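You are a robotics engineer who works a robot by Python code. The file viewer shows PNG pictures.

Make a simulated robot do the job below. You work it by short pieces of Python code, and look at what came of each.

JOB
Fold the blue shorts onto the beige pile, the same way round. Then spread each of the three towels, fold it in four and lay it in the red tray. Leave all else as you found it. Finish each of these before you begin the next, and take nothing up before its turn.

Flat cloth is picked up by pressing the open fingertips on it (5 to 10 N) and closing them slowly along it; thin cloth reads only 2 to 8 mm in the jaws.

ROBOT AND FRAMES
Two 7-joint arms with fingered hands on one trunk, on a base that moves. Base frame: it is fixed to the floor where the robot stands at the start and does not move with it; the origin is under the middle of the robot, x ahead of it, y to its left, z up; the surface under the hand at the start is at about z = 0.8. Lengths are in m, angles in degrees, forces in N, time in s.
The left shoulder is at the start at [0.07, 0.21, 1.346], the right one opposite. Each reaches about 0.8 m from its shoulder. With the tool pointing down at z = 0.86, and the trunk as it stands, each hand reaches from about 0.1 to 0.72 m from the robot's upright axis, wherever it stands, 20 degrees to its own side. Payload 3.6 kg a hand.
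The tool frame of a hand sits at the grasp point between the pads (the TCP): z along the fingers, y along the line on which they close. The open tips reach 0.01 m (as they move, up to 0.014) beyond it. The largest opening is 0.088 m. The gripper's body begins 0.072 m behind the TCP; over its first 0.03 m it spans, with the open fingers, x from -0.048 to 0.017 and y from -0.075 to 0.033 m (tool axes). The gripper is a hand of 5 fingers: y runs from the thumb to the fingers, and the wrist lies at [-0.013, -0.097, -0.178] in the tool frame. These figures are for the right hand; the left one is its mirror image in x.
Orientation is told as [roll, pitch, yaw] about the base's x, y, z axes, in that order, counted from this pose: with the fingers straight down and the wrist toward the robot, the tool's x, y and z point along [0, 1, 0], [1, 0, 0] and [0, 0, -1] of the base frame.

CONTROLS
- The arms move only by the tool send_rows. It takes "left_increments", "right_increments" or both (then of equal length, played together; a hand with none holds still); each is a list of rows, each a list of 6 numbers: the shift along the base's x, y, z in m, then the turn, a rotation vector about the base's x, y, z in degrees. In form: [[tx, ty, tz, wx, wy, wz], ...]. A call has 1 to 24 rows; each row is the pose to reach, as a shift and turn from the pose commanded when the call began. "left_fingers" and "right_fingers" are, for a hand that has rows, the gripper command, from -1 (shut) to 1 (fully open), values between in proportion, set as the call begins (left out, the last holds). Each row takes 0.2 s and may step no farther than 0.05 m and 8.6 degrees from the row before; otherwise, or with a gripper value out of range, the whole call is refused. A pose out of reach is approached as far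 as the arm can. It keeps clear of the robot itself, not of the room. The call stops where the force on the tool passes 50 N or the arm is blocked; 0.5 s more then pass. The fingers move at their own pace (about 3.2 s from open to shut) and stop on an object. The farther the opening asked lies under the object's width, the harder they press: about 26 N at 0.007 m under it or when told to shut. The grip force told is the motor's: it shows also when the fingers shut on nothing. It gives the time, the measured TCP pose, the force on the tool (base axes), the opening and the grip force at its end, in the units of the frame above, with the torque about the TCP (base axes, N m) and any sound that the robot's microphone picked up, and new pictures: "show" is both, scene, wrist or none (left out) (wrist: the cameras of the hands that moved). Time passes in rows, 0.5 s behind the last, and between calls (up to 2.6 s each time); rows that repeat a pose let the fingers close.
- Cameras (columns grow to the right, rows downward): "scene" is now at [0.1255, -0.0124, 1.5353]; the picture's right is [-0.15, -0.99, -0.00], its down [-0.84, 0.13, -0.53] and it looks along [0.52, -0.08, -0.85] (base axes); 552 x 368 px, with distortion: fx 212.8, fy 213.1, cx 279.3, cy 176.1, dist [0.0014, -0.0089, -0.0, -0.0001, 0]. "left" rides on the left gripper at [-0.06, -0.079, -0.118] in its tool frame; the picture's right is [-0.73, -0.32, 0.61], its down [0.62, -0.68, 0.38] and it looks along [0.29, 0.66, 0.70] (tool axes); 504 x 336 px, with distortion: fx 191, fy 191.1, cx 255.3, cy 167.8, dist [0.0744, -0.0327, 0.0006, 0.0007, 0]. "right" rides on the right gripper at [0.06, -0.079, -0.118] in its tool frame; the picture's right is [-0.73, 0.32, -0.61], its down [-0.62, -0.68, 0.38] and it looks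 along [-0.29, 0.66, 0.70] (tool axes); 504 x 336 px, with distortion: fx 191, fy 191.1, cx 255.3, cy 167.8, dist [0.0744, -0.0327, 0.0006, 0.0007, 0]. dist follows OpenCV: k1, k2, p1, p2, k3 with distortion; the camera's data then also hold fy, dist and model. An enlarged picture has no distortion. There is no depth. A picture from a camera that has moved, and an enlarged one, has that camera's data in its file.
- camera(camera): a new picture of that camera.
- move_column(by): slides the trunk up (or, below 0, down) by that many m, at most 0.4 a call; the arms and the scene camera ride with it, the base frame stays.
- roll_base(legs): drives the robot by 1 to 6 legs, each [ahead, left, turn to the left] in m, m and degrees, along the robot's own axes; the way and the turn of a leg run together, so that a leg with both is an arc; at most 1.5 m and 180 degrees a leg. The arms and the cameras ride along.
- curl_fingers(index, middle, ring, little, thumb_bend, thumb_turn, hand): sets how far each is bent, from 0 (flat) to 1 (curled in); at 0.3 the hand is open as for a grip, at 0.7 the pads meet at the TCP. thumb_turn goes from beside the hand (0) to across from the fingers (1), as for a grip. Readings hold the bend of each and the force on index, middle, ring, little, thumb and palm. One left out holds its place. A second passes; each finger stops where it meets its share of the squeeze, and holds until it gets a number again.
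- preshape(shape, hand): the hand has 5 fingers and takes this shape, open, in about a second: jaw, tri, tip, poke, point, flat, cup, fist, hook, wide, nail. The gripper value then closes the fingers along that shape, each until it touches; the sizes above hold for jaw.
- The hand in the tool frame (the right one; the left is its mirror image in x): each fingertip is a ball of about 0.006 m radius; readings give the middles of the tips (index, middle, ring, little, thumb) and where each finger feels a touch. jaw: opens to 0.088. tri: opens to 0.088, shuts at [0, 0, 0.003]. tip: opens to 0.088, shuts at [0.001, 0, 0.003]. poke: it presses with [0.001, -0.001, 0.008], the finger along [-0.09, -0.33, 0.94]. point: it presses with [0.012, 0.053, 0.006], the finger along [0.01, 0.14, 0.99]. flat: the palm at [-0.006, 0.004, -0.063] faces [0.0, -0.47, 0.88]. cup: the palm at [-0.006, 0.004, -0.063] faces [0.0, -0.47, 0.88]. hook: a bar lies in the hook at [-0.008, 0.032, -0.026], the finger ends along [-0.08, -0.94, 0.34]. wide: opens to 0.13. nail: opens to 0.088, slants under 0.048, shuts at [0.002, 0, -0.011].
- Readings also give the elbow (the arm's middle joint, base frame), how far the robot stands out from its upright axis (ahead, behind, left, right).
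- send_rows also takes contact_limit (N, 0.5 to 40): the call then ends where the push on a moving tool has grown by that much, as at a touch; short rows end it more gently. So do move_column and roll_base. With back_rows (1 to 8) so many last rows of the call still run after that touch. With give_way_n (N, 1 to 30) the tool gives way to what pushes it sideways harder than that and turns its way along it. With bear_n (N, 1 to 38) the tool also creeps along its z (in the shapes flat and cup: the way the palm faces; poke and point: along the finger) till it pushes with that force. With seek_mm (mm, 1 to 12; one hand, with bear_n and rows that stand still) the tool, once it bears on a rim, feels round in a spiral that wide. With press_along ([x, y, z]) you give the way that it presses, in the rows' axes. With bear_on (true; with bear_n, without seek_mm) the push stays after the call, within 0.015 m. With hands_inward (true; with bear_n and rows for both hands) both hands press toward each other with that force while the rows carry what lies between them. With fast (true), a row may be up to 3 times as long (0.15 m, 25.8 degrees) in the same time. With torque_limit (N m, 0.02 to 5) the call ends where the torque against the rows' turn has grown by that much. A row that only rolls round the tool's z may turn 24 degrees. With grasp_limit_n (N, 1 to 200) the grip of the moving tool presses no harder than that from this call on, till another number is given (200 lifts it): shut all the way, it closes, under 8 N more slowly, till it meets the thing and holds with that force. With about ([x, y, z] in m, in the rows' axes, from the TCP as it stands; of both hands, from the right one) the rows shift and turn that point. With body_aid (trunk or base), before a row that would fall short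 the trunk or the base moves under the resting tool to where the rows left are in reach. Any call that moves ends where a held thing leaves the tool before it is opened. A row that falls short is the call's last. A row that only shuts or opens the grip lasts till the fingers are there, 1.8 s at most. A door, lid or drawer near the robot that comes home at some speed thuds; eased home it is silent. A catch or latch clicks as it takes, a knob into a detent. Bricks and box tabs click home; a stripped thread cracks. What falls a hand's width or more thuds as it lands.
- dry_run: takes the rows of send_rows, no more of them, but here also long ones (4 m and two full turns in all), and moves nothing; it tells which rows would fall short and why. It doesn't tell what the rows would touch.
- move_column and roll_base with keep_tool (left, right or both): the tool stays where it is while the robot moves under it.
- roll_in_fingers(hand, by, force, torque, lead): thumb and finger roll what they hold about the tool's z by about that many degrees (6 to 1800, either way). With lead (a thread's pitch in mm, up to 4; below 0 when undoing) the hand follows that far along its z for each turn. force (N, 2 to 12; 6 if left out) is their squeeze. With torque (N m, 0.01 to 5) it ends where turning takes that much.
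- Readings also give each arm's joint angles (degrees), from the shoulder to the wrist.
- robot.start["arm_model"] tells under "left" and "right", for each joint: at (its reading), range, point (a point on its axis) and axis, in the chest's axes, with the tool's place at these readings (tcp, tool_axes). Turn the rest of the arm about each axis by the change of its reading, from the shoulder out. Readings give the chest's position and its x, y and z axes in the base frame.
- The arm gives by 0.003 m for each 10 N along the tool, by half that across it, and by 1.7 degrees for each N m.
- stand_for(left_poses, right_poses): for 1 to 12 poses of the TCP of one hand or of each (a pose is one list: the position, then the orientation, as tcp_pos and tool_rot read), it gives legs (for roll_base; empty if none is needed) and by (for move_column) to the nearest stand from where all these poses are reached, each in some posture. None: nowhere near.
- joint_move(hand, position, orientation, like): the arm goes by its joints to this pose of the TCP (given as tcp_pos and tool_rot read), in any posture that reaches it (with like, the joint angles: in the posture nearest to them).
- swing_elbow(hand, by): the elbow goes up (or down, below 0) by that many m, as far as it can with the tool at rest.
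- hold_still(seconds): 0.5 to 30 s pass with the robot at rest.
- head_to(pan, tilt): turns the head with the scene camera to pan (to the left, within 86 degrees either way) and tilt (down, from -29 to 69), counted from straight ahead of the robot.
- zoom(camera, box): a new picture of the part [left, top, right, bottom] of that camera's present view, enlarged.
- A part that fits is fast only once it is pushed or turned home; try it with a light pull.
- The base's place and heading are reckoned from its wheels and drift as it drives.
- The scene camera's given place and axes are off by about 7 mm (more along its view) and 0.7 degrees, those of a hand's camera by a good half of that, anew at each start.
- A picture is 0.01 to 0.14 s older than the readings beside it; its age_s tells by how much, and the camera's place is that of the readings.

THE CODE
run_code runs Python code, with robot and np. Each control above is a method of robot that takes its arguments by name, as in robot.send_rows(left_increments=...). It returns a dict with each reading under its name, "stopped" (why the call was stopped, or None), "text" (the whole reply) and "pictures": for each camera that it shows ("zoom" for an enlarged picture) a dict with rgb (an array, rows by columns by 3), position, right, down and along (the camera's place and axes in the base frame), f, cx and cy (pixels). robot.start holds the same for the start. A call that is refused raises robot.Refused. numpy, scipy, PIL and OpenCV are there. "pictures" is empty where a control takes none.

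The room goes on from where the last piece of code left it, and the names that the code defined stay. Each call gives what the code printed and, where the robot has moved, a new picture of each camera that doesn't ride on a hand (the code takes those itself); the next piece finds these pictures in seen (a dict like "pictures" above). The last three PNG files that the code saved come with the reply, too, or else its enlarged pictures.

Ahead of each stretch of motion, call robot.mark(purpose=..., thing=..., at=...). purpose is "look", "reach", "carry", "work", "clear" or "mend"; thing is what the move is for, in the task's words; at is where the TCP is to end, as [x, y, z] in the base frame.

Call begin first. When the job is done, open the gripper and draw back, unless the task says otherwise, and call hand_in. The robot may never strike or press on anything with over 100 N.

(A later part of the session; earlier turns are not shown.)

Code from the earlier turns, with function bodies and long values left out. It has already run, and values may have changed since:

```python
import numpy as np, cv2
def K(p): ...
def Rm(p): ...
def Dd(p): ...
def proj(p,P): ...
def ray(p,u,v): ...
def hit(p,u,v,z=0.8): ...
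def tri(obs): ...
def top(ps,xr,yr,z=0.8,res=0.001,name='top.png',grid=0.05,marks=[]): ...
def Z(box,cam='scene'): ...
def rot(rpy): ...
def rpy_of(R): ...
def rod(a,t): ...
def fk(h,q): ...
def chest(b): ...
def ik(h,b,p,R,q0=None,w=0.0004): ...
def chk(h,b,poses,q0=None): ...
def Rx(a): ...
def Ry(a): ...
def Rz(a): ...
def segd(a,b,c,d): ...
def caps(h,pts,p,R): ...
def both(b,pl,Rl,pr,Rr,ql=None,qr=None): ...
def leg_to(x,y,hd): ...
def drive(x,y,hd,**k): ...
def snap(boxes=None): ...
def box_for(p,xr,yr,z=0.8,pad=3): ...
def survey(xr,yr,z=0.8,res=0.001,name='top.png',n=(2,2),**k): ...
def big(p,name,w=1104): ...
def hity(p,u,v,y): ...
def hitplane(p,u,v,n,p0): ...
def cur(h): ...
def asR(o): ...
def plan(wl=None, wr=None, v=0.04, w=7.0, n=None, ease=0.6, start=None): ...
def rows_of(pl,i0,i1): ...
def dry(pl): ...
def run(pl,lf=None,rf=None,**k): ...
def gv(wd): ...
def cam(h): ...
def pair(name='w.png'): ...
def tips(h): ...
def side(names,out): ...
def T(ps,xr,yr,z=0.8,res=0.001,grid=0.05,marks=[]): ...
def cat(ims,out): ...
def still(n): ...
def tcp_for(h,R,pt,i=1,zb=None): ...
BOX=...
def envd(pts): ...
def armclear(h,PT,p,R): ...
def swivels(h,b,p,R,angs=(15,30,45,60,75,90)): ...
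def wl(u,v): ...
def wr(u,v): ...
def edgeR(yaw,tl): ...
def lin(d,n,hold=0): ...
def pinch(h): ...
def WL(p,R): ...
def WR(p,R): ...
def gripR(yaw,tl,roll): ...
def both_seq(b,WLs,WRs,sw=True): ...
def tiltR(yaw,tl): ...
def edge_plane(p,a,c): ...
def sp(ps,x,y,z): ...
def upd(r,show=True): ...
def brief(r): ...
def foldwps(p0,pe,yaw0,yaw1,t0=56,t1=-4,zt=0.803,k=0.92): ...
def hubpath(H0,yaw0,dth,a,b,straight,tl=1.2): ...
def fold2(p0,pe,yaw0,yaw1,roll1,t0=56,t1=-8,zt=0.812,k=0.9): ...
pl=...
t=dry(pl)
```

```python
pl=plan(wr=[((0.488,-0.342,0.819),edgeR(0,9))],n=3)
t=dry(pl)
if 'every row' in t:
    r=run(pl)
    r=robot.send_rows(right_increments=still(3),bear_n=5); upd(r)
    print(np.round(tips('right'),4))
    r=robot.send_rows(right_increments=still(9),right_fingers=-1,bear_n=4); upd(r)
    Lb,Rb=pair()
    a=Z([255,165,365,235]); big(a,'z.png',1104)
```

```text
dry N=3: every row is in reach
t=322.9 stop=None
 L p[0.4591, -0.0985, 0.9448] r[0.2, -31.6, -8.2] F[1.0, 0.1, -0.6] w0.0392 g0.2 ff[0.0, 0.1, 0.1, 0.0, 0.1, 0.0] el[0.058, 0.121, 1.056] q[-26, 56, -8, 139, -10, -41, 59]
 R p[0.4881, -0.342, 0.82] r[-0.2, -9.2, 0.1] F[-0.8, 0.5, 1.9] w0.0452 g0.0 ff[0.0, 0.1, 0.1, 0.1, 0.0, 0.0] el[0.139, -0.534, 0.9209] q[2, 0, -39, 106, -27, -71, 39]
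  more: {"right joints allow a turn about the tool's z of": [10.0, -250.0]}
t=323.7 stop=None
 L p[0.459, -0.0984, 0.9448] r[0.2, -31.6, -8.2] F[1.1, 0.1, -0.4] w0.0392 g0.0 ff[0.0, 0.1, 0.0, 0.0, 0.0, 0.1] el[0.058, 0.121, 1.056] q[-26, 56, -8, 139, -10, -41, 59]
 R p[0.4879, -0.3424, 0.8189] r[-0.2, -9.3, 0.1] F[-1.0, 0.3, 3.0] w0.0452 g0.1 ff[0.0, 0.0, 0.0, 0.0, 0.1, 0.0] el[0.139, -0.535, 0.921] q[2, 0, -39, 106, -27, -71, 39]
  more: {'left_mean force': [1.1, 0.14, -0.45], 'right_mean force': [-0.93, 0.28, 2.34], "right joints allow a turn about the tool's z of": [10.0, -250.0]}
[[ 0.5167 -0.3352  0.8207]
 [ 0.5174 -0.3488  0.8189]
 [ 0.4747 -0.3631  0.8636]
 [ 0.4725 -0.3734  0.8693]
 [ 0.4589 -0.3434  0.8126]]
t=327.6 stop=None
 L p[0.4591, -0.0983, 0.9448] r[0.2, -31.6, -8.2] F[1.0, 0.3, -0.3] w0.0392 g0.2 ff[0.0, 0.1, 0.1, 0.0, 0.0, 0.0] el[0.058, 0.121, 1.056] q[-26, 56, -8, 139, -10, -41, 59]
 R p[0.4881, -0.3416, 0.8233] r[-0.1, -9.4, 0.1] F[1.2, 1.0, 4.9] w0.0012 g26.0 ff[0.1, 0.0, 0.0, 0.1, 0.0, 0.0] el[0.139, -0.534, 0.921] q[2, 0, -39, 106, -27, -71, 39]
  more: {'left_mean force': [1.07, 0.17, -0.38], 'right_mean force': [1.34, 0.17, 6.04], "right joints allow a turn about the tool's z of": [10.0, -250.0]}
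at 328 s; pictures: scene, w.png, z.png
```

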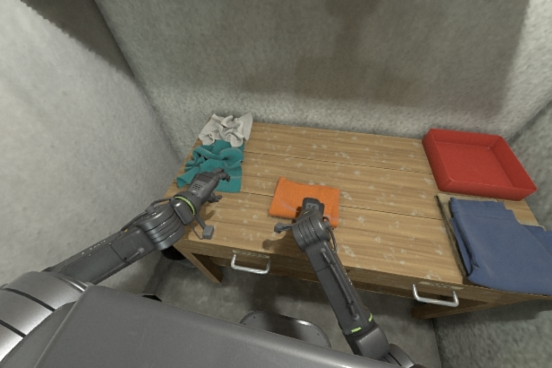

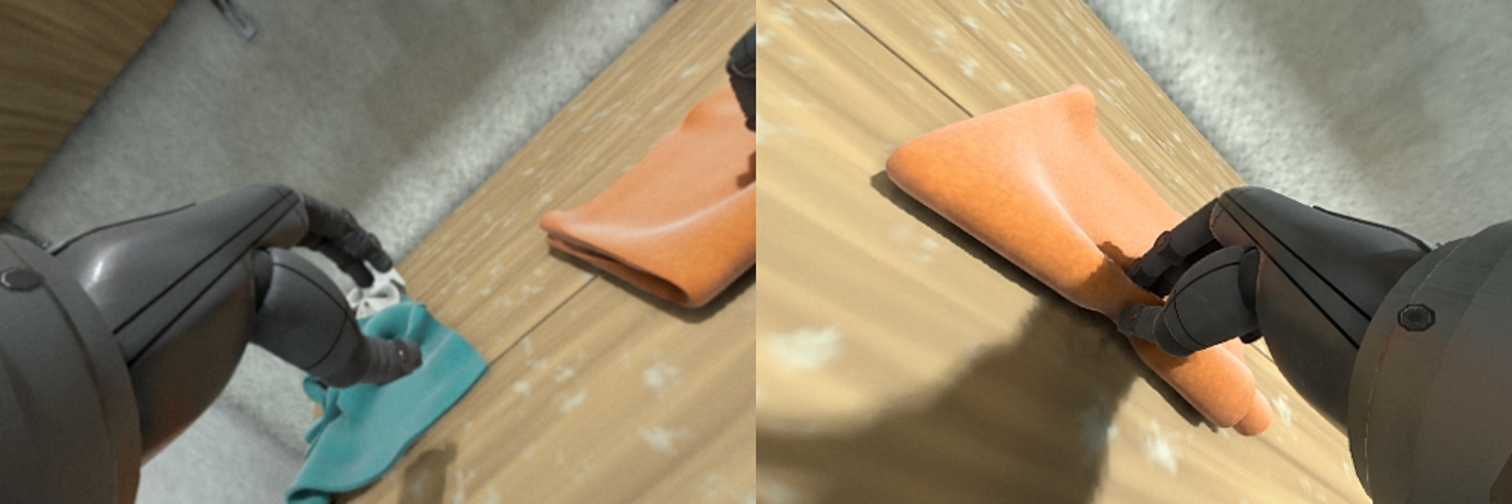

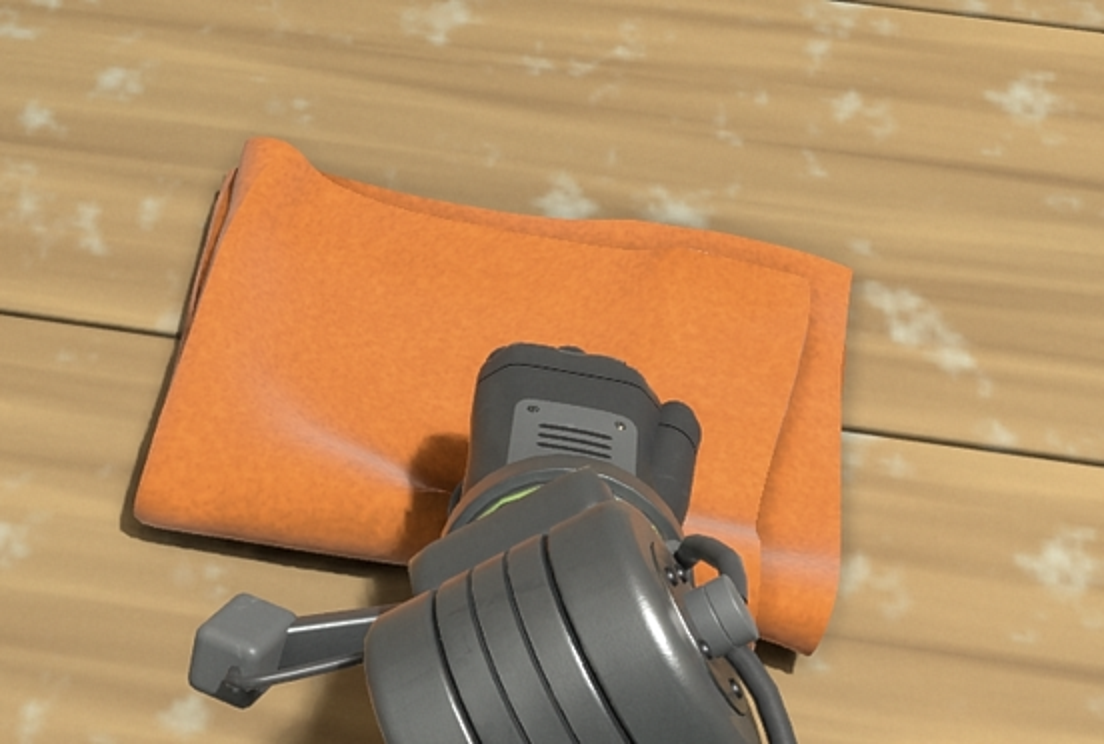

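```python
robot.mark(purpose='carry',thing='folded orange towel to the red tray',at=[0.76,-0.92,0.83])
pl=plan(wr=[((0.51,-0.342,0.90),edgeR(0,18))],v=0.025)
t=dry(pl)
if 'every row' in t:
    r=run(pl)
    Lb,Rb=pair()
    a=Z([255,150,375,230]); big(a,'z.png',1104)
```

```text
dry N=4: every row is in reach
t=329.1 stop=None
 L p[0.4592, -0.0985, 0.9449] r[0.2, -31.6, -8.2] F[1.2, 0.2, -0.7] w0.0392 g0.1 ff[0.0, 0.0, 0.0, 0.1, 0.1, 0.1] el[0.058, 0.121, 1.056] q[-26, 56, -8, 139, -10, -41, 59]
 R p[0.5093, -0.3427, 0.8988] r[0.0, -17.5, -0.2] F[-1.3, 0.6, -0.1] w0.0004 g26.2 ff[0.0, 0.1, 0.1, 0.0, 0.0, 0.0] el[0.155, -0.527, 0.923] q[5, -1, -39, 114, -30, -75, 36]
  more: {"right joints allow a turn about the tool's z of": [10.0, -270.0]}
at 329 s; pictures: scene, w.png, z.png
```

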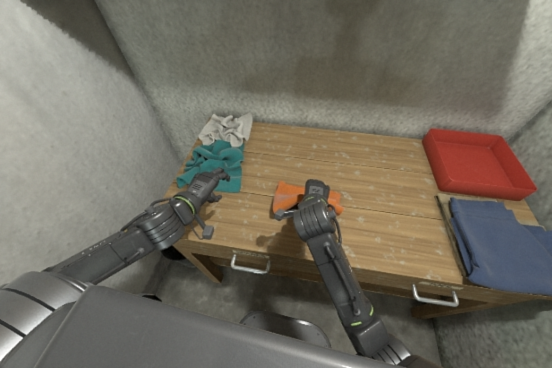

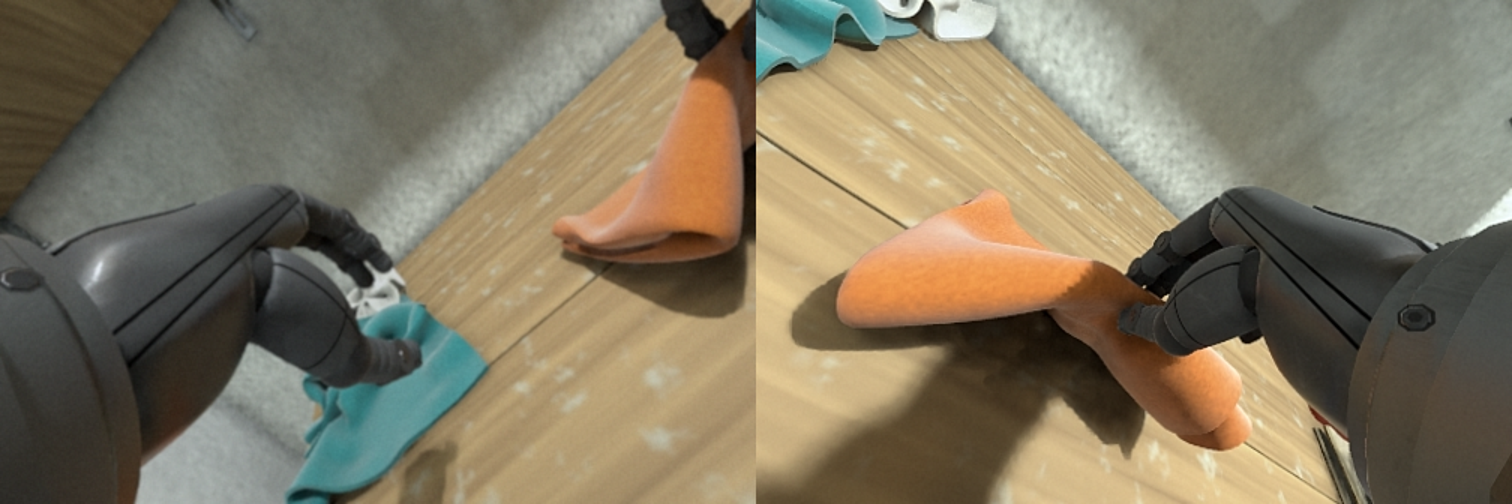

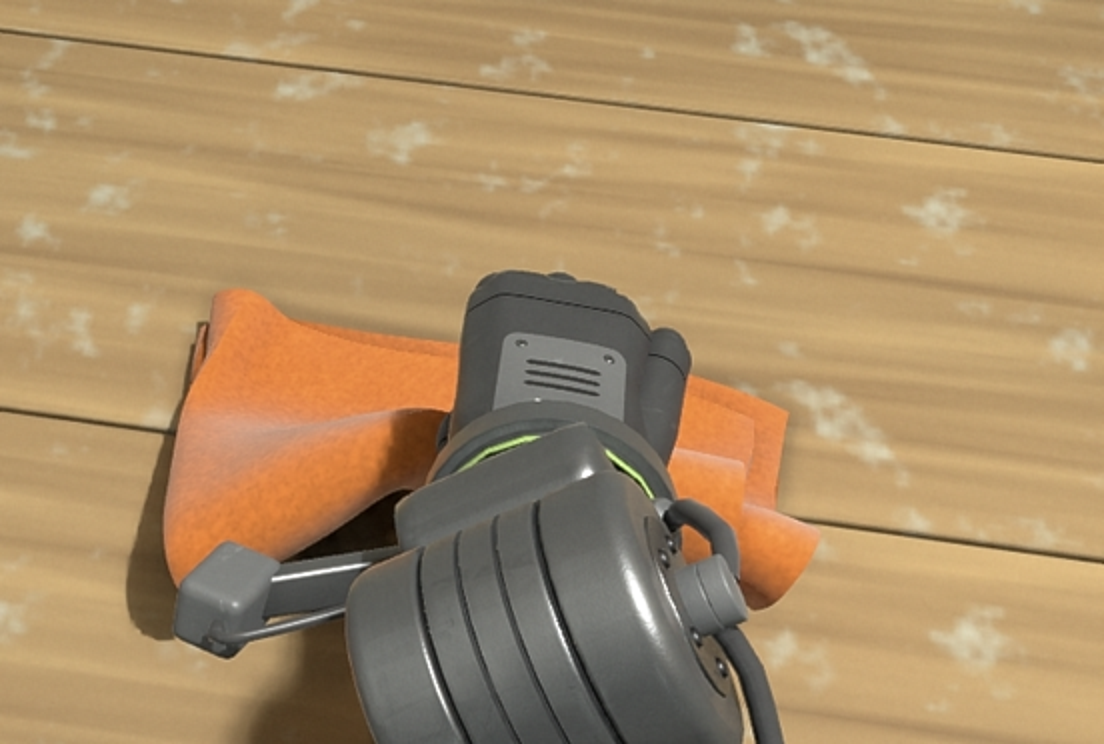

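```python
def ikq(b,WLs,WRs):
    both_seq(b,WLs,WRs,sw=False)
def layW(yL,yR,yawL=-20,yawR=2,rl=-8,rr=4):
    L=[];R=[]
    for x,z,tl in [(0.70,1.06,45),(0.85,1.03,55),(0.86,0.95,50),(0.81,0.885,35),(0.765,0.84,18)]:
        L.append((np.array([x,yL,z]),Rx(rl)@edgeR(yawL,tl))); R.append((np.array([x,yR,z]),Rx(rr)@edgeR(yawR,tl)))
    return L,R
L_,R_=layW(-0.855,-0.99)
for b in [(0.12,-0.55,-15,1.15),(0.13,-0.56,-20,1.15),(0.13,-0.56,-20,1.22),(0.14,-0.58,-15,1.2)]:
    print(b); ikq(b,L_,R_)
import types
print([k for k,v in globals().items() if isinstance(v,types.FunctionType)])
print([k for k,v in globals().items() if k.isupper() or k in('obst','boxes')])
```

```text
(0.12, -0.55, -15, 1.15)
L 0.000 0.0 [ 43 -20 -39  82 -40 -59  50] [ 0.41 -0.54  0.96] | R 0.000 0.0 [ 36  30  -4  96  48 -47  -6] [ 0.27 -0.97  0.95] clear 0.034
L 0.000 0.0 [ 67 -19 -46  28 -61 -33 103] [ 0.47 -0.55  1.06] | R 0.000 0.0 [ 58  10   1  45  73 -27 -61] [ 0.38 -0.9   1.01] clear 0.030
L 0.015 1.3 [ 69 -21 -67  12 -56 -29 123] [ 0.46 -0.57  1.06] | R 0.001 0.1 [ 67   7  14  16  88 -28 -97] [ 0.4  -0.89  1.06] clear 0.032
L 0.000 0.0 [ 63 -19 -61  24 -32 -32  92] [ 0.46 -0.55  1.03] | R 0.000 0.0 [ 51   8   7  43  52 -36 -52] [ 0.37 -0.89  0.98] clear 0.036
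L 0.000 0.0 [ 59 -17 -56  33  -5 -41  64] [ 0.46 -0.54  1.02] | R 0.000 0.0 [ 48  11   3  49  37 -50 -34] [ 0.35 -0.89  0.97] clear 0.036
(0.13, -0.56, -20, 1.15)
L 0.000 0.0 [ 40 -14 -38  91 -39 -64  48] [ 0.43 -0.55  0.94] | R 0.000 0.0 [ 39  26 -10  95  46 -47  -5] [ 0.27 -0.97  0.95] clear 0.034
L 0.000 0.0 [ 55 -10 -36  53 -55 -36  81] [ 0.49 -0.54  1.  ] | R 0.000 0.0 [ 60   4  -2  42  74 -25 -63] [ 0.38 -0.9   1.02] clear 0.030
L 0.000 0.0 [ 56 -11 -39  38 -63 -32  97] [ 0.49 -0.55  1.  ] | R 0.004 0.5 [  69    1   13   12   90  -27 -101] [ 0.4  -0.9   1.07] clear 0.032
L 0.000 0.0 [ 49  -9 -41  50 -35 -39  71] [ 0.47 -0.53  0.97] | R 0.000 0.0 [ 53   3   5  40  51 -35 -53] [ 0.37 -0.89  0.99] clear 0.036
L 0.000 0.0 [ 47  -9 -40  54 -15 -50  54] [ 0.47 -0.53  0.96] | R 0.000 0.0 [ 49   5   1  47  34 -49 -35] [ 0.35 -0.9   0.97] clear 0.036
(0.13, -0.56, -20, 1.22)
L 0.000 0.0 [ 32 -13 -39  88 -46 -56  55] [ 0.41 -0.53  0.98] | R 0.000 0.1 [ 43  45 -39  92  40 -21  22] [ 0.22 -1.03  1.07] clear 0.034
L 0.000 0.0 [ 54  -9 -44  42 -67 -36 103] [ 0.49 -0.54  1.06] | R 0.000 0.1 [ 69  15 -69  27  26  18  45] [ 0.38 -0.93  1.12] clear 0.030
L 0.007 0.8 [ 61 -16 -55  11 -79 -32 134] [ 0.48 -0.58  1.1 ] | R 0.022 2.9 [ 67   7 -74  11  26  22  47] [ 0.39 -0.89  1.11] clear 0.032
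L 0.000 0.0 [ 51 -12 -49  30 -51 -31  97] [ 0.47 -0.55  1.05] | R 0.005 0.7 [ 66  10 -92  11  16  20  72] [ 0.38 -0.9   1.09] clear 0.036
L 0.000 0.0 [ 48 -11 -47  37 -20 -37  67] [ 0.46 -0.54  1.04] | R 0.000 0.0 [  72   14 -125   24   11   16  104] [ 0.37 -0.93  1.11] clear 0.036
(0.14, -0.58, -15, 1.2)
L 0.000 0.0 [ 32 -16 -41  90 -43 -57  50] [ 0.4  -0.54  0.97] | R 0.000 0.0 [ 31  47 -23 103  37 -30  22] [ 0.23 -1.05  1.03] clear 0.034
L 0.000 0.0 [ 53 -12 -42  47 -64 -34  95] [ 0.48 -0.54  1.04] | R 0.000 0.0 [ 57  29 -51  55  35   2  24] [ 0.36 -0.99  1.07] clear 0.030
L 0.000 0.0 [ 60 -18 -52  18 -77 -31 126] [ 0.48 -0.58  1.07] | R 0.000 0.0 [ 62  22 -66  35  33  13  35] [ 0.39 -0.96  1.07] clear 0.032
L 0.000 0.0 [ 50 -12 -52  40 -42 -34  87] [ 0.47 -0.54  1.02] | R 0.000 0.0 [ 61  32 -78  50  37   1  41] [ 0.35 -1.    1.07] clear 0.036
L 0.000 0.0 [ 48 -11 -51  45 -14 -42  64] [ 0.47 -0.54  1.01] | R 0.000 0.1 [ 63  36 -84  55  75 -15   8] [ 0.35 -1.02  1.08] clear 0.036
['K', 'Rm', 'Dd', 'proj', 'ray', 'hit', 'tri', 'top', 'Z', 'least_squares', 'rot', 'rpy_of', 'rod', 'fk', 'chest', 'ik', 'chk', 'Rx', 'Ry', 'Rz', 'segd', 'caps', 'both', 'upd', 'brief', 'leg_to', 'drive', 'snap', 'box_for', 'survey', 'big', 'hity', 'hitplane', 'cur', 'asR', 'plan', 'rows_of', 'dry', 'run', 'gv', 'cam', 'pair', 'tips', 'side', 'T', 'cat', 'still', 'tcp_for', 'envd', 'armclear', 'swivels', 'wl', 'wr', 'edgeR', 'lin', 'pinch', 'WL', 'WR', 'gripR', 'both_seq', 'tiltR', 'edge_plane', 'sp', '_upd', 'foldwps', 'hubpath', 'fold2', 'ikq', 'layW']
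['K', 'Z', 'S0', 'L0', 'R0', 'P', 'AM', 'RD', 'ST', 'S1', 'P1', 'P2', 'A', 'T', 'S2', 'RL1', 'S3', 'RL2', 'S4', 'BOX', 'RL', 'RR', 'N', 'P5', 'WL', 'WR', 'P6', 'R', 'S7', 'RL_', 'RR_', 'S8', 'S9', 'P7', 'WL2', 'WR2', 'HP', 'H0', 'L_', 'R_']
at 329 s; pictures: none, as the robot has not moved
```

```python
print(BOX)
a=Z([410,115,552,215]); big(a,'z.png',1104)
b_=Z([230,280,380,368]); big(b_,'z2.png',1104)
```

```text
{'sh12': ((-1, -0.03), (-1.2, -0.85), (1.17, 1.21)), 'sh09': ((-1, 0.055), (-1.2, -0.85), (0.88, 0.92)), 'shtop': ((-1, 0.57), (-1.2, -0.85), (1.47, 1.53)), 'back': ((0.64, 1.1), (-0.79, 0.6), (1.4, 1.5)), 'table': ((0.36, 0.96), (-1.09, 0.16), (0.62, 0.8)), 'tray': ((0.695, 0.97), (-1.07, -0.785), (0.8, 0.87))}
at 329 s; pictures: z.png, z2.png
```

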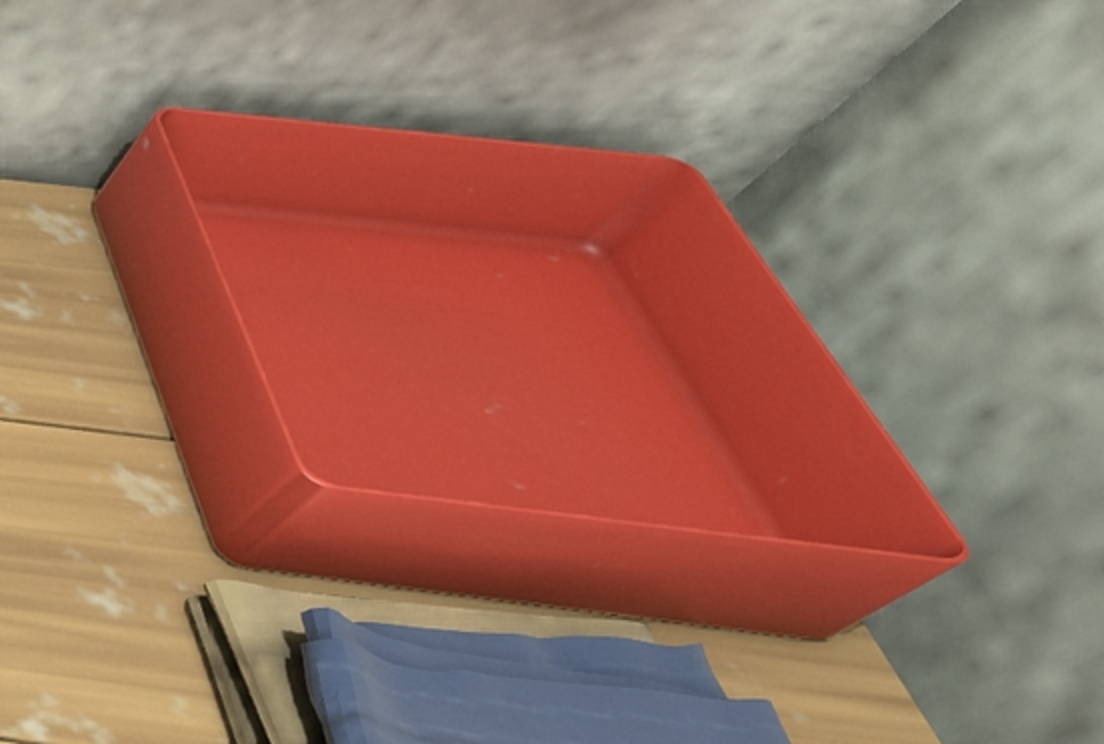

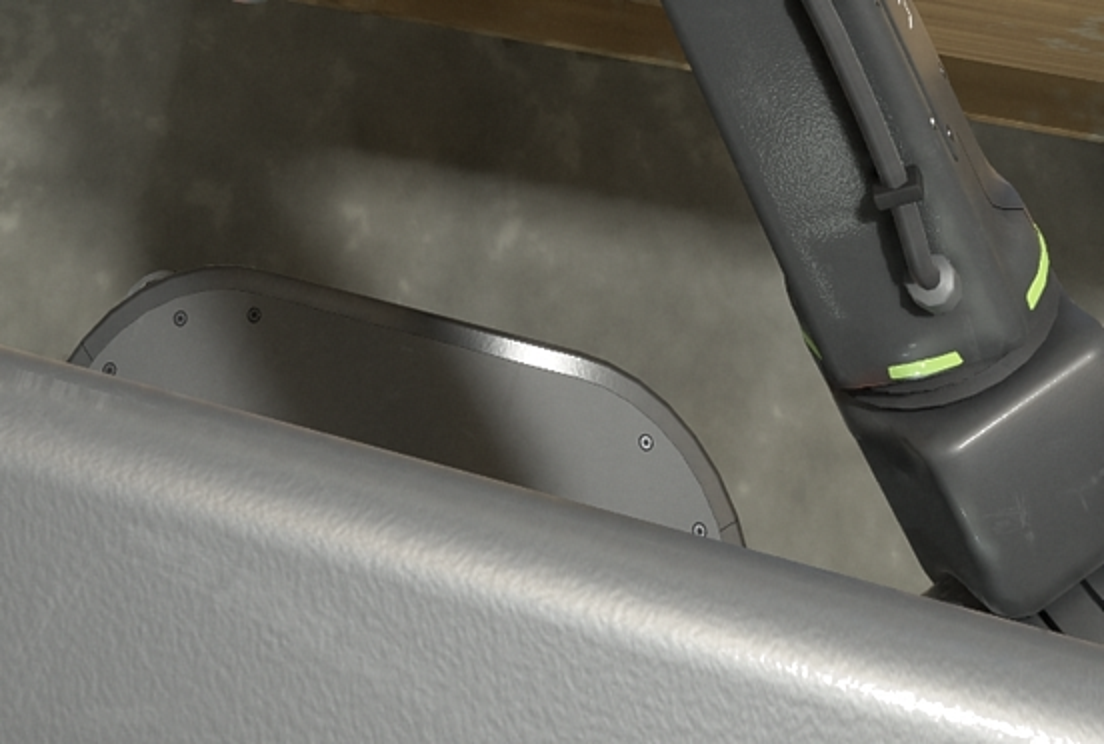

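```python
robot.mark(purpose='mend',thing='folded orange towel: set it at the table edge for a two-handed grip',at=[0.337,-0.342,0.815])
pl=plan(wr=[((0.475,-0.342,0.85),edgeR(1,22)),((0.42,-0.342,0.826),edgeR(2,32)),((0.338,-0.342,0.815),edgeR(3,50))],v=0.025)
t=dry(pl)
if 'every row' in t:
    r=run(pl)
    Lb,Rb=pair()
    ps,raw=survey((0.27,0.6),(-0.55,-0.1),z=0.815,res=0.0006)
```

```text
dry N=10: every row is in reach
t=331.9 stop=None
 L p[0.4584, -0.0985, 0.9451] r[0.2, -31.6, -8.2] F[1.3, 0.3, -0.1] w0.0392 g0.0 ff[0.0, 0.1, 0.0, 0.0, 0.0, 0.0] el[0.058, 0.121, 1.056] q[-26, 56, -8, 139, -10, -41, 59]
 R p[0.3371, -0.3413, 0.8153] r[0.0, -50.2, 3.1] F[-0.5, 1.8, 3.4] w0.0000 g26.1 ff[0.0, 0.0, 0.0, 0.1, 0.1, 0.1] el[0.026, -0.623, 0.937] q[-18, 18, -63, 103, -100, -62, 101]
  more: {"right joints allow a turn about the tool's z of": [60.0, -220.0]}
at 332 s; pictures: scene, w.png, top.png
```

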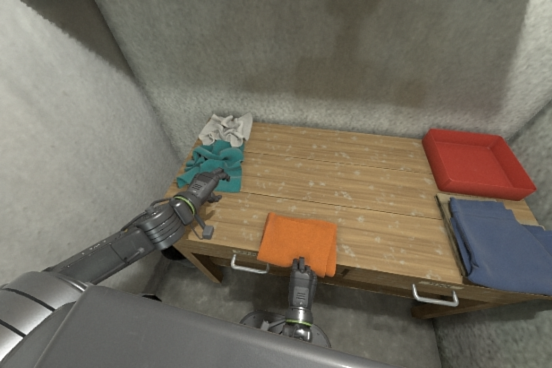

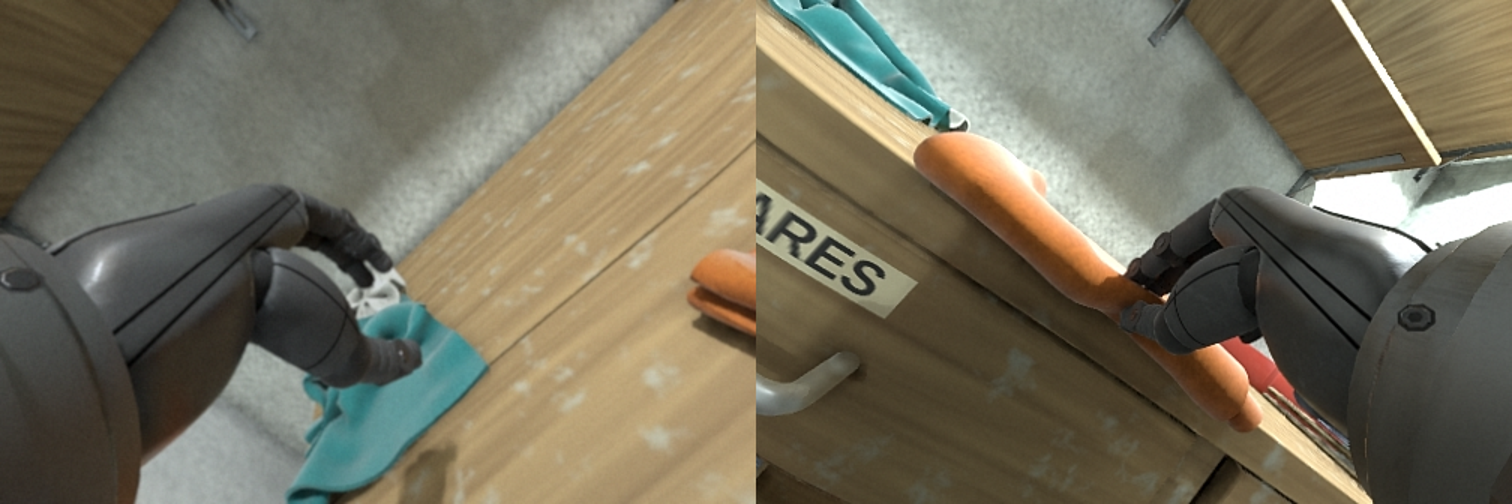

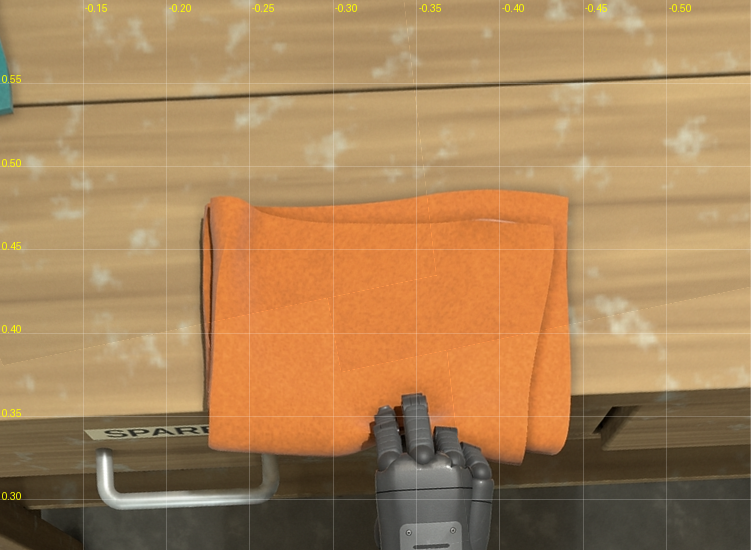

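```python
robot.mark(purpose='reach',thing='folded orange towel, both ends of the crease',at=[0.363,-0.397,0.81])
RgL=edgeR(-16,56); RgR=edgeR(13,56)
pl=plan(wl=[((0.37,-0.13,0.90),edgeR(-12,45)),((0.305,-0.175,0.835),edgeR(-15,55))],wr=[((0.326,-0.342,0.814),edgeR(3,53))],v=0.04)
t=dry(pl)
if 'every row' in t:
    r=run(pl,lf=gv(0.066))
    pR,RR=cur('right'); pL,RL=cur('left')
    pl=plan(wl=[((0.305,-0.19,0.82),RgL),((0.31,-0.235,0.81),RgL),((0.357,-0.266,0.81),RgL)],wr=[((0.33,-0.345,0.812),edgeR(5,55)),((0.338,-0.385,0.81),edgeR(11,56)),((0.364,-0.394,0.81),RgR)],n=6)
    t=dry(pl)
    both_seq((0.033,-0.342,0,1.226),[(np.array([0.305,-0.19,0.82]),RgL),(np.array([0.31,-0.235,0.81]),RgL),(np.array([0.357,-0.266,0.81]),RgL),(np.array([0.338,-0.261,0.818]),RgL)],[(np.array([0.33,-0.345,0.812]),edgeR(5,55)),(np.array([0.338,-0.385,0.81]),edgeR(11,56)),(np.array([0.364,-0.394,0.81]),RgR),(np.array([0.345,-0.398,0.818]),RgR)],sw=False)
    ps,raw=survey((0.27,0.6),(-0.55,-0.1),z=0.815,res=0.0006)
```

```text
dry N=6: every row is in reach
t=334.4 stop=None
 L p[0.3062, -0.1757, 0.8344] r[-0.5, -55.4, -14.3] F[1.9, 0.3, -0.9] w0.0660 g0.0 ff[0.0, 0.0, 0.0, 0.0, 0.0, 0.0] el[-0.123, -0.152, 1.022] q[-54, -5, 7, 115, -37, 39, 35]
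 R p[0.3265, -0.3428, 0.8131] r[0.1, -52.9, 2.8] F[-1.0, 0.9, 1.6] w0.0000 g26.1 ff[0.1, 0.1, 0.0, 0.0, 0.1, 0.1] el[0.025, -0.623, 0.938] q[-18, 18, -65, 100, -105, -65, 104]
  more: {"left joints allow a turn about the tool's z of": [160.0, -10.0], "right joints allow a turn about the tool's z of": [60.0, -220.0]}
dry N=6: every row is in reach
L 0.000 0.0 [-52  -5   6 111 -37  41  33] [-0.12 -0.16  1.01] | R 0.000 0.0 [ -16   19  -65   99 -106  -65  107] [ 0.03 -0.63  0.94] clear 0.051
L 0.000 0.0 [-50 -10   2 108 -40  41  28] [-0.11 -0.19  1.01] | R 0.000 0.0 [ -14   30  -65  103 -106  -61  114] [ 0.05 -0.68  0.95] clear 0.060
L 0.000 0.0 [-43 -12  -2 106 -43  34  28] [-0.08 -0.2   0.99] | R 0.000 0.0 [ -11   32  -64  104 -104  -57  116] [ 0.06 -0.69  0.95] clear 0.039
L 0.000 0.0 [-47 -12  -2 109 -43  36  28] [-0.1 -0.2  1. ] | R 0.000 0.0 [ -14   33  -64  107 -105  -59  115] [ 0.05 -0.7   0.96] clear 0.048
at 334 s; pictures: scene, top.png
```

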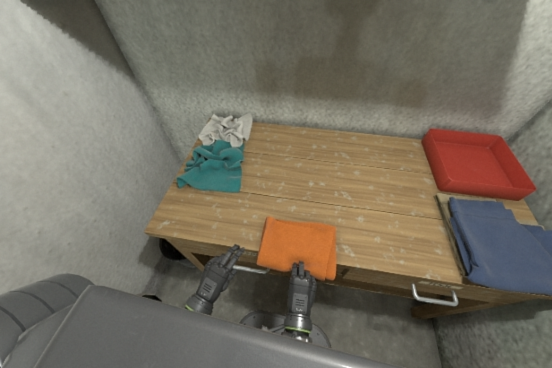

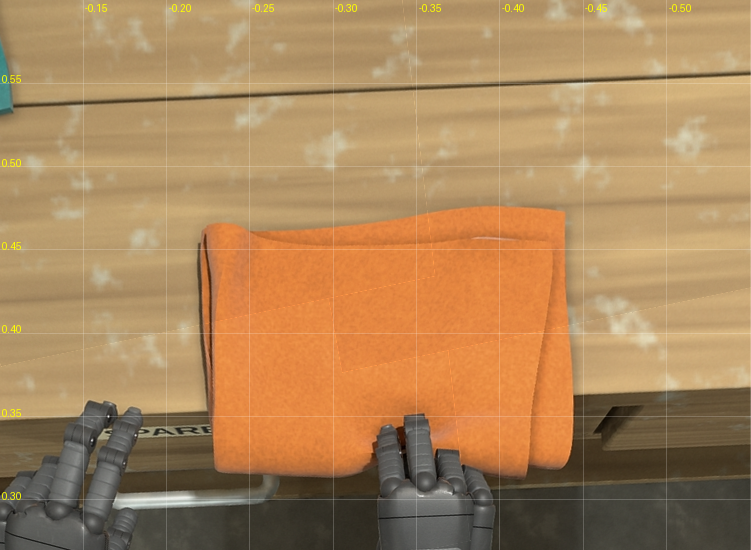

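```python
plr=plan(wr=[((0.327,-0.352,0.808),edgeR(6,55)),((0.335,-0.388,0.804),edgeR(11,56)),((0.359,-0.395,0.804),RgR)],n=7)
pll=plan(wl=[((0.30,-0.19,0.815),RgL),((0.303,-0.238,0.804),RgL),((0.352,-0.265,0.804),RgL)],n=13,ease=0.8)
rR=still(6)+[list(x) for x in rows_of(plr,0,7)['right_increments']]
rL=[list(x) for x in rows_of(pll,0,13)['left_increments']]
print(np.round(np.array(rL)[:,:3]+cur('left')[0],3))
d=robot.dry_run(left_increments=rL,right_increments=rR); print(d['text'])
```

```text
[[ 0.305 -0.177  0.831]
 [ 0.303 -0.181  0.824]
 [ 0.3   -0.187  0.817]
 [ 0.3   -0.195  0.813]
 [ 0.301 -0.209  0.809]
 [ 0.301 -0.224  0.805]
 [ 0.303 -0.237  0.804]
 [ 0.307 -0.245  0.804]
 [ 0.316 -0.253  0.804]
 [ 0.327 -0.258  0.804]
 [ 0.338 -0.262  0.804]
 [ 0.347 -0.264  0.804]
 [ 0.352 -0.265  0.804]]
every row is in reach
left fingertips at the last pose, as now bent (base frame): [[0.374, -0.279, 0.835], [0.377, -0.266, 0.835], [0.318, -0.234, 0.827], [0.316, -0.223, 0.828], [0.332, -0.26, 0.77]]
right fingertips at the last pose, as now bent (base frame): [[0.366, -0.386, 0.807], [0.37, -0.4, 0.809], [0.318, -0.426, 0.831], [0.316, -0.437, 0.833], [0.357, -0.397, 0.796]]
at 334 s; pictures: scene
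```

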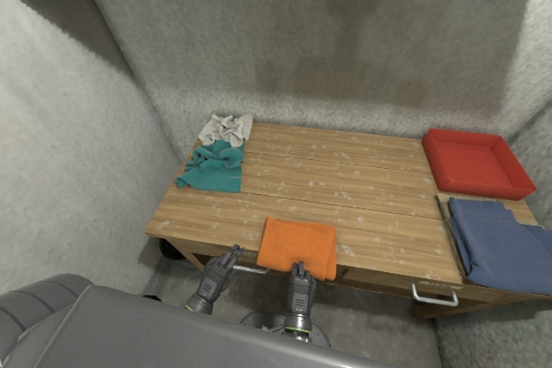

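```python
pl=plan(wl=[((0.30,-0.187,0.812),RgL)],wr=[((0.327,-0.343,0.809),edgeR(3,54))],n=7)
r=run(pl,lf=gv(0.07),rf=gv(0.07))
pl=plan(wl=[((0.30,-0.205,0.806),RgL),((0.312,-0.245,0.804),RgL),((0.352,-0.265,0.804),RgL)],wr=[((0.328,-0.365,0.806),edgeR(8,55)),((0.337,-0.392,0.804),edgeR(12,56)),((0.359,-0.395,0.804),RgR)],n=7)
rw=rows_of(pl,0,7)
print(np.round(np.array(rw['left_increments'])[:,1]+cur('left')[0][1]-np.array(rw['right_increments'])[:,1]-cur('right')[0][1],3))
t=dry(pl)
if 'every row' in t:
    r=run(pl)
    Lb,Rb=pair()
    ps,raw=survey((0.27,0.6),(-0.55,-0.1),z=0.815,res=0.0006)
```

```text
t=336.3 stop=None
 L p[0.2999, -0.1876, 0.8118] r[-0.1, -56.0, -16.2] F[2.3, 0.2, -1.1] w0.0696 g0.0 ff[0.0, 0.0, 0.0, 0.0, 0.0, 0.0] el[-0.118, -0.119, 1.015] q[-52, 2, 1, 109, -24, 39, 22]
 R p[0.3275, -0.3433, 0.8086] r[0.3, -53.9, 2.6] F[-0.7, 1.7, 2.0] w0.0708 g0.0 ff[0.1, 0.1, 0.0, 0.1, 0.0, 0.0] el[0.028, -0.622, 0.936] q[-17, 18, -65, 99, -106, -66, 106]
  more: {"left joints allow a turn about the tool's z of": [90.0, -30.0], "right joints allow a turn about the tool's z of": [60.0, -220.0]}
[0.158 0.16  0.157 0.148 0.139 0.133 0.13 ]
dry N=7: every row is in reach
t=338.3 stop=None
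 L p[0.3528, -0.2651, 0.8042] r[0.1, -56.0, -16.2] F[2.2, 0.3, -1.1] w0.0696 g0.0 ff[0.0, 0.0, 0.0, 0.0, 0.0, 0.0] el[-0.077, -0.131, 0.978] q[-42, 1, -13, 105, -12, 29, 3]
 R p[0.3593, -0.3957, 0.8039] r[-0.2, -56.1, 13.2] F[-1.8, 2.4, 1.4] w0.0708 g0.1 ff[0.1, 0.0, 0.0, 0.0, 0.0, 0.0] el[0.063, -0.693, 0.955] q[-11, 32, -64, 102, -105, -58, 117]
  more: {"left joints allow a turn about the tool's z of": [210.0, -10.0], "right joints allow a turn about the tool's z of": [130.0, -60.0]}
at 338 s; pictures: scene, w.png, top.png
```

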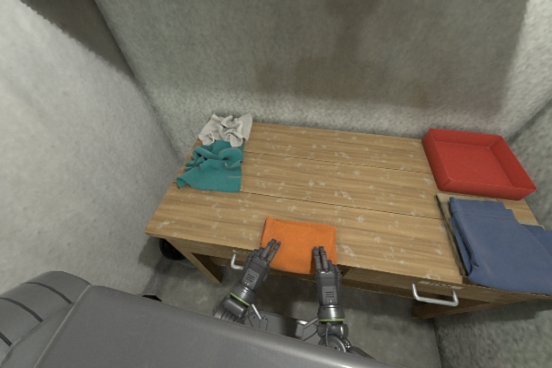

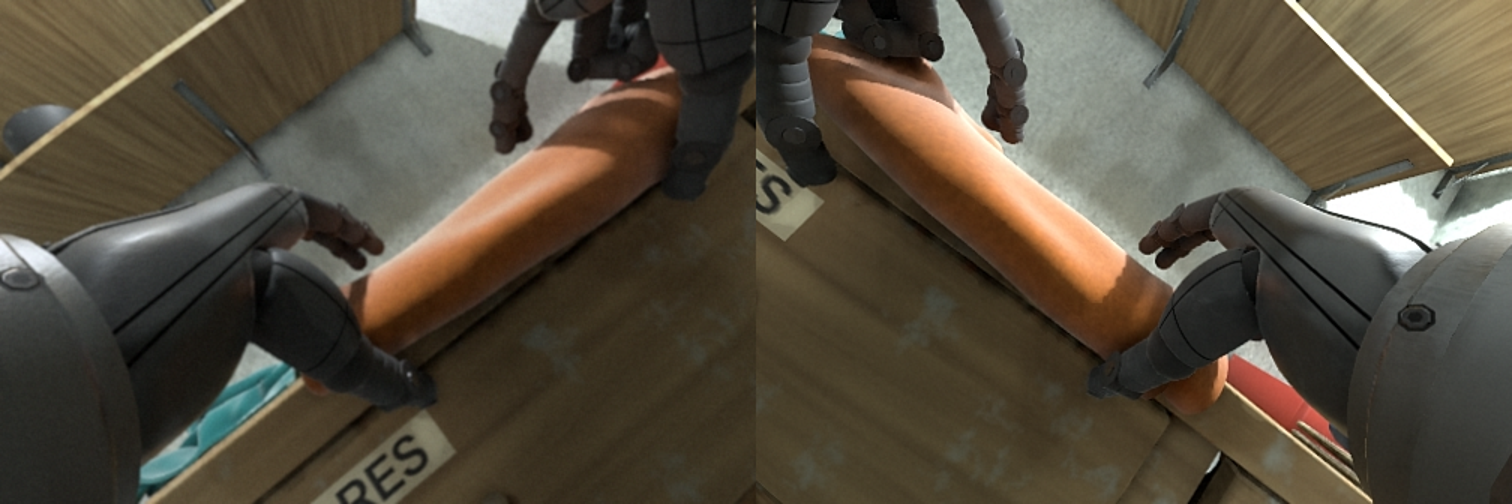

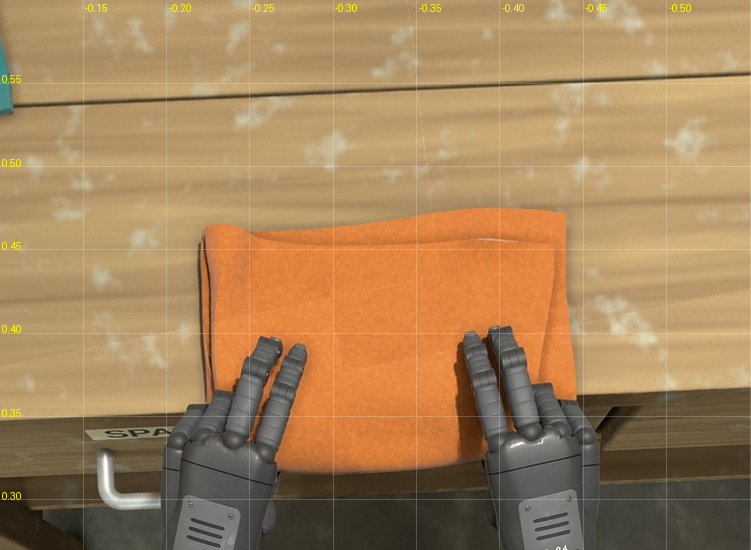

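```python
def bclose(dx=-0.015,dz=0.013,dyl=0.003,dyr=-0.003,n=13,hands=('left','right')):
    kw={}
    for h,dy in (('left',dyl),('right',dyr)):
        if h not in hands: continue
        rows=[]
        for i in range(1,n+1):
            f=min(1,max(0,(i-1)/(n-2))); g=min(1,i/(n-3))
            rows.append([dx*f,dy*f,dz*g,0,0,0])
        kw[h+'_increments']=rows; kw[h+'_fingers']=-1
    r=robot.send_rows(**kw); upd(r); return r
r=bclose()
Lb,Rb=pair()
ps,raw=survey((0.27,0.6),(-0.55,-0.1),z=0.815,res=0.0006)
```

```text
t=341.5 stop=None
 L p[0.3373, -0.2623, 0.8178] r[0.1, -56.0, -16.2] F[2.2, -0.3, 0.2] w0.0000 g26.0 ff[0.0, 0.0, 0.1, 0.0, 0.0, 0.1] el[-0.093, -0.128, 0.991] q[-46, 2, -13, 109, -12, 29, 3]
 R p[0.344, -0.3979, 0.8174] r[-0.2, -56.1, 13.1] F[-0.3, 3.2, 2.0] w0.0036 g26.3 ff[0.1, 0.0, 0.1, 0.1, 0.0, 0.0] el[0.053, -0.701, 0.961] q[-14, 34, -65, 106, -105, -59, 115]
  more: {"left joints allow a turn about the tool's z of": [200.0, -20.0], "right joints allow a turn about the tool's z of": [130.0, -60.0]}
at 342 s; pictures: scene, w.png, top.png
```

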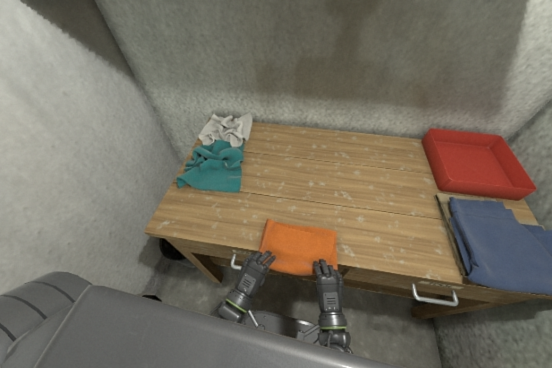

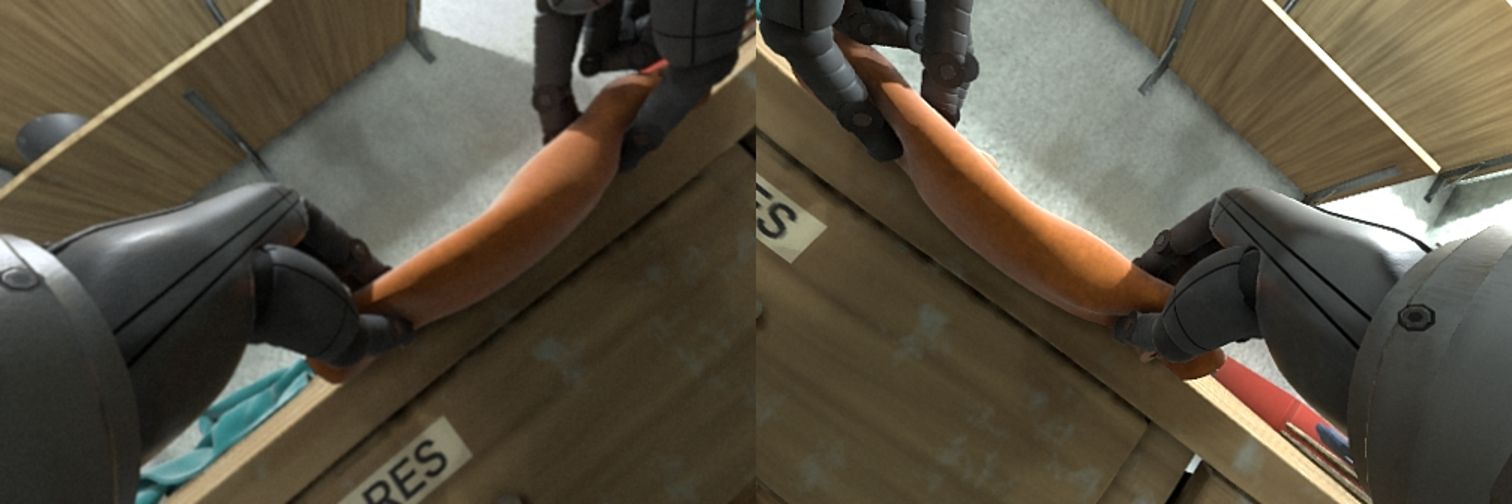

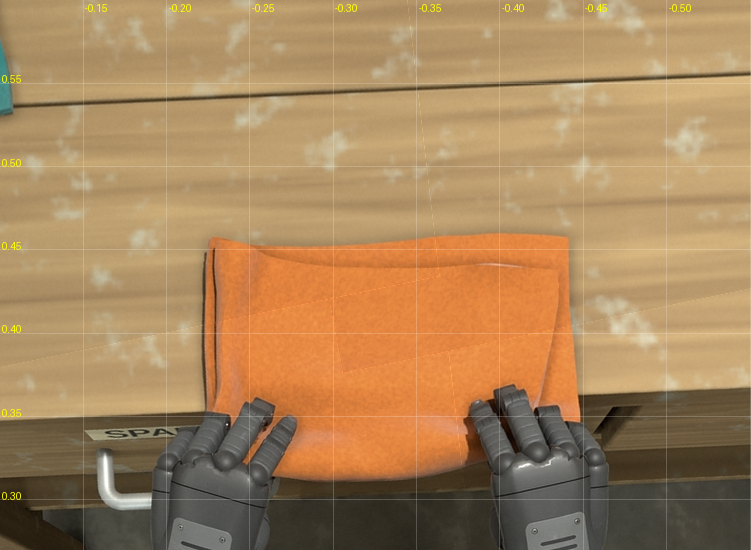

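```python
k=a['rgb'].shape[1]/1104
for nm,(u,v),z in [('rim FL',(160,107),0.867),('rim FR',(690,157),0.867),('rim NR',(972,558),0.867),('rim NL',(308,484),0.867),('base NL',(225,566),0.80),('base NR',(835,641),0.80),('base FL',(92,203),0.80)]:
    print(nm,np.round(hit(a,u*k,v*k,z),3))
robot.mark(purpose='carry',thing='folded orange towel to the red tray',at=[0.76,-0.98,0.84])
pL,RL=cur('left'); pR,RR=cur('right')
dP=pL-pR; dP[2]=0
def two(c,yaw,tl,dP=None,yl=-16,yr=13,roll=0):
    c=np.array(c,float); d=Rz(yaw)@dP
    return (c+d/2,Rz(yaw)@Rx(-roll)@edgeR(yl,tl)),(c-d/2,Rz(yaw)@Rx(roll)@edgeR(yr,tl))
dP=np.array([-0.0067,0.1365,0])
W=[two(c,0,tl,dP) for c,tl in [((0.375,-0.33,0.87),50),((0.47,-0.335,0.97),47),((0.59,-0.342,1.08),47)]]
pl=plan(wl=[w[0] for w in W],wr=[w[1] for w in W],v=0.035)
t=dry(pl)
both_seq((0.033,-0.342,0,1.226),[w[0] for w in W],[w[1] for w in W],sw=False)
```

```text
rim FL [ 0.957 -0.784  0.867]
rim FR [ 0.971 -1.055  0.867]
rim NR [ 0.706 -1.063  0.867]
rim NL [ 0.691 -0.791  0.867]
base NL [ 0.692 -0.793  0.8  ]
base NR [ 0.705 -1.063  0.8  ]
base FL [ 0.951 -0.781  0.8  ]
dry N=12: every row is in reach
L 0.000 0.0 [-44   5 -15 124 -12   6   5] [-0.09 -0.12  0.99] | R 0.000 0.0 [-11  36 -61 122 -83 -53  95] [ 0.07 -0.72  0.97] clear 0.047
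L 0.000 0.0 [-22   5 -18 136  -6 -29   3] [ 0.02 -0.11  0.93] | R 0.000 0.0 [ 10  38 -58 133 -45 -59  70] [ 0.17 -0.72  0.98] clear 0.047
L 0.000 0.0 [ 12   1 -16 127   2 -54   3] [ 0.2  -0.14  0.93] | R 0.000 0.0 [ 37  34 -51 125 -12 -61  58] [ 0.28 -0.71  1.03] clear 0.047
at 342 s; pictures: scene
```

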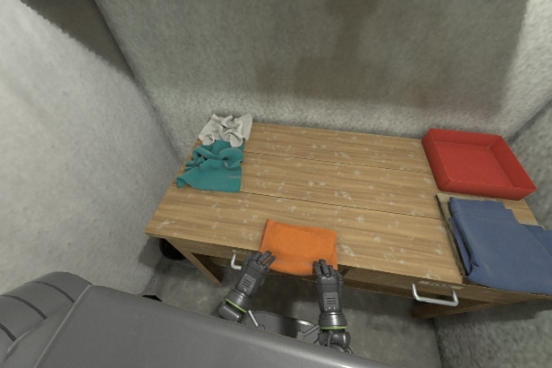

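```python
r=run(pl)
s1=robot.camera(camera='scene')['pictures']['scene']
Lb,Rb=pair()
```

```text
t=344.7 stop=None
 L p[0.5882, -0.2733, 1.079] r[0.1, -47.0, -15.8] F[1.6, -1.3, -1.5] w0.0000 g26.5 ff[0.0, 0.1, 0.0, 0.0, 0.0, 0.1] el[0.217, -0.075, 0.945] q[16, 13, -24, 127, -3, -55, 20]
 R p[0.5948, -0.4098, 1.0796] r[0.1, -47.2, 13.2] F[-1.0, 3.4, 0.4] w0.0000 g26.2 ff[0.1, 0.0, 0.1, 0.0, 0.0, 0.0] el[0.267, -0.694, 1.006] q[32, 31, -44, 125, -12, -60, 52]
  more: {"left joints allow a turn about the tool's z of": [300.0, -20.0], "right joints allow a turn about the tool's z of": [50.0, -310.0]}
at 345 s; pictures: scene, w.png
```

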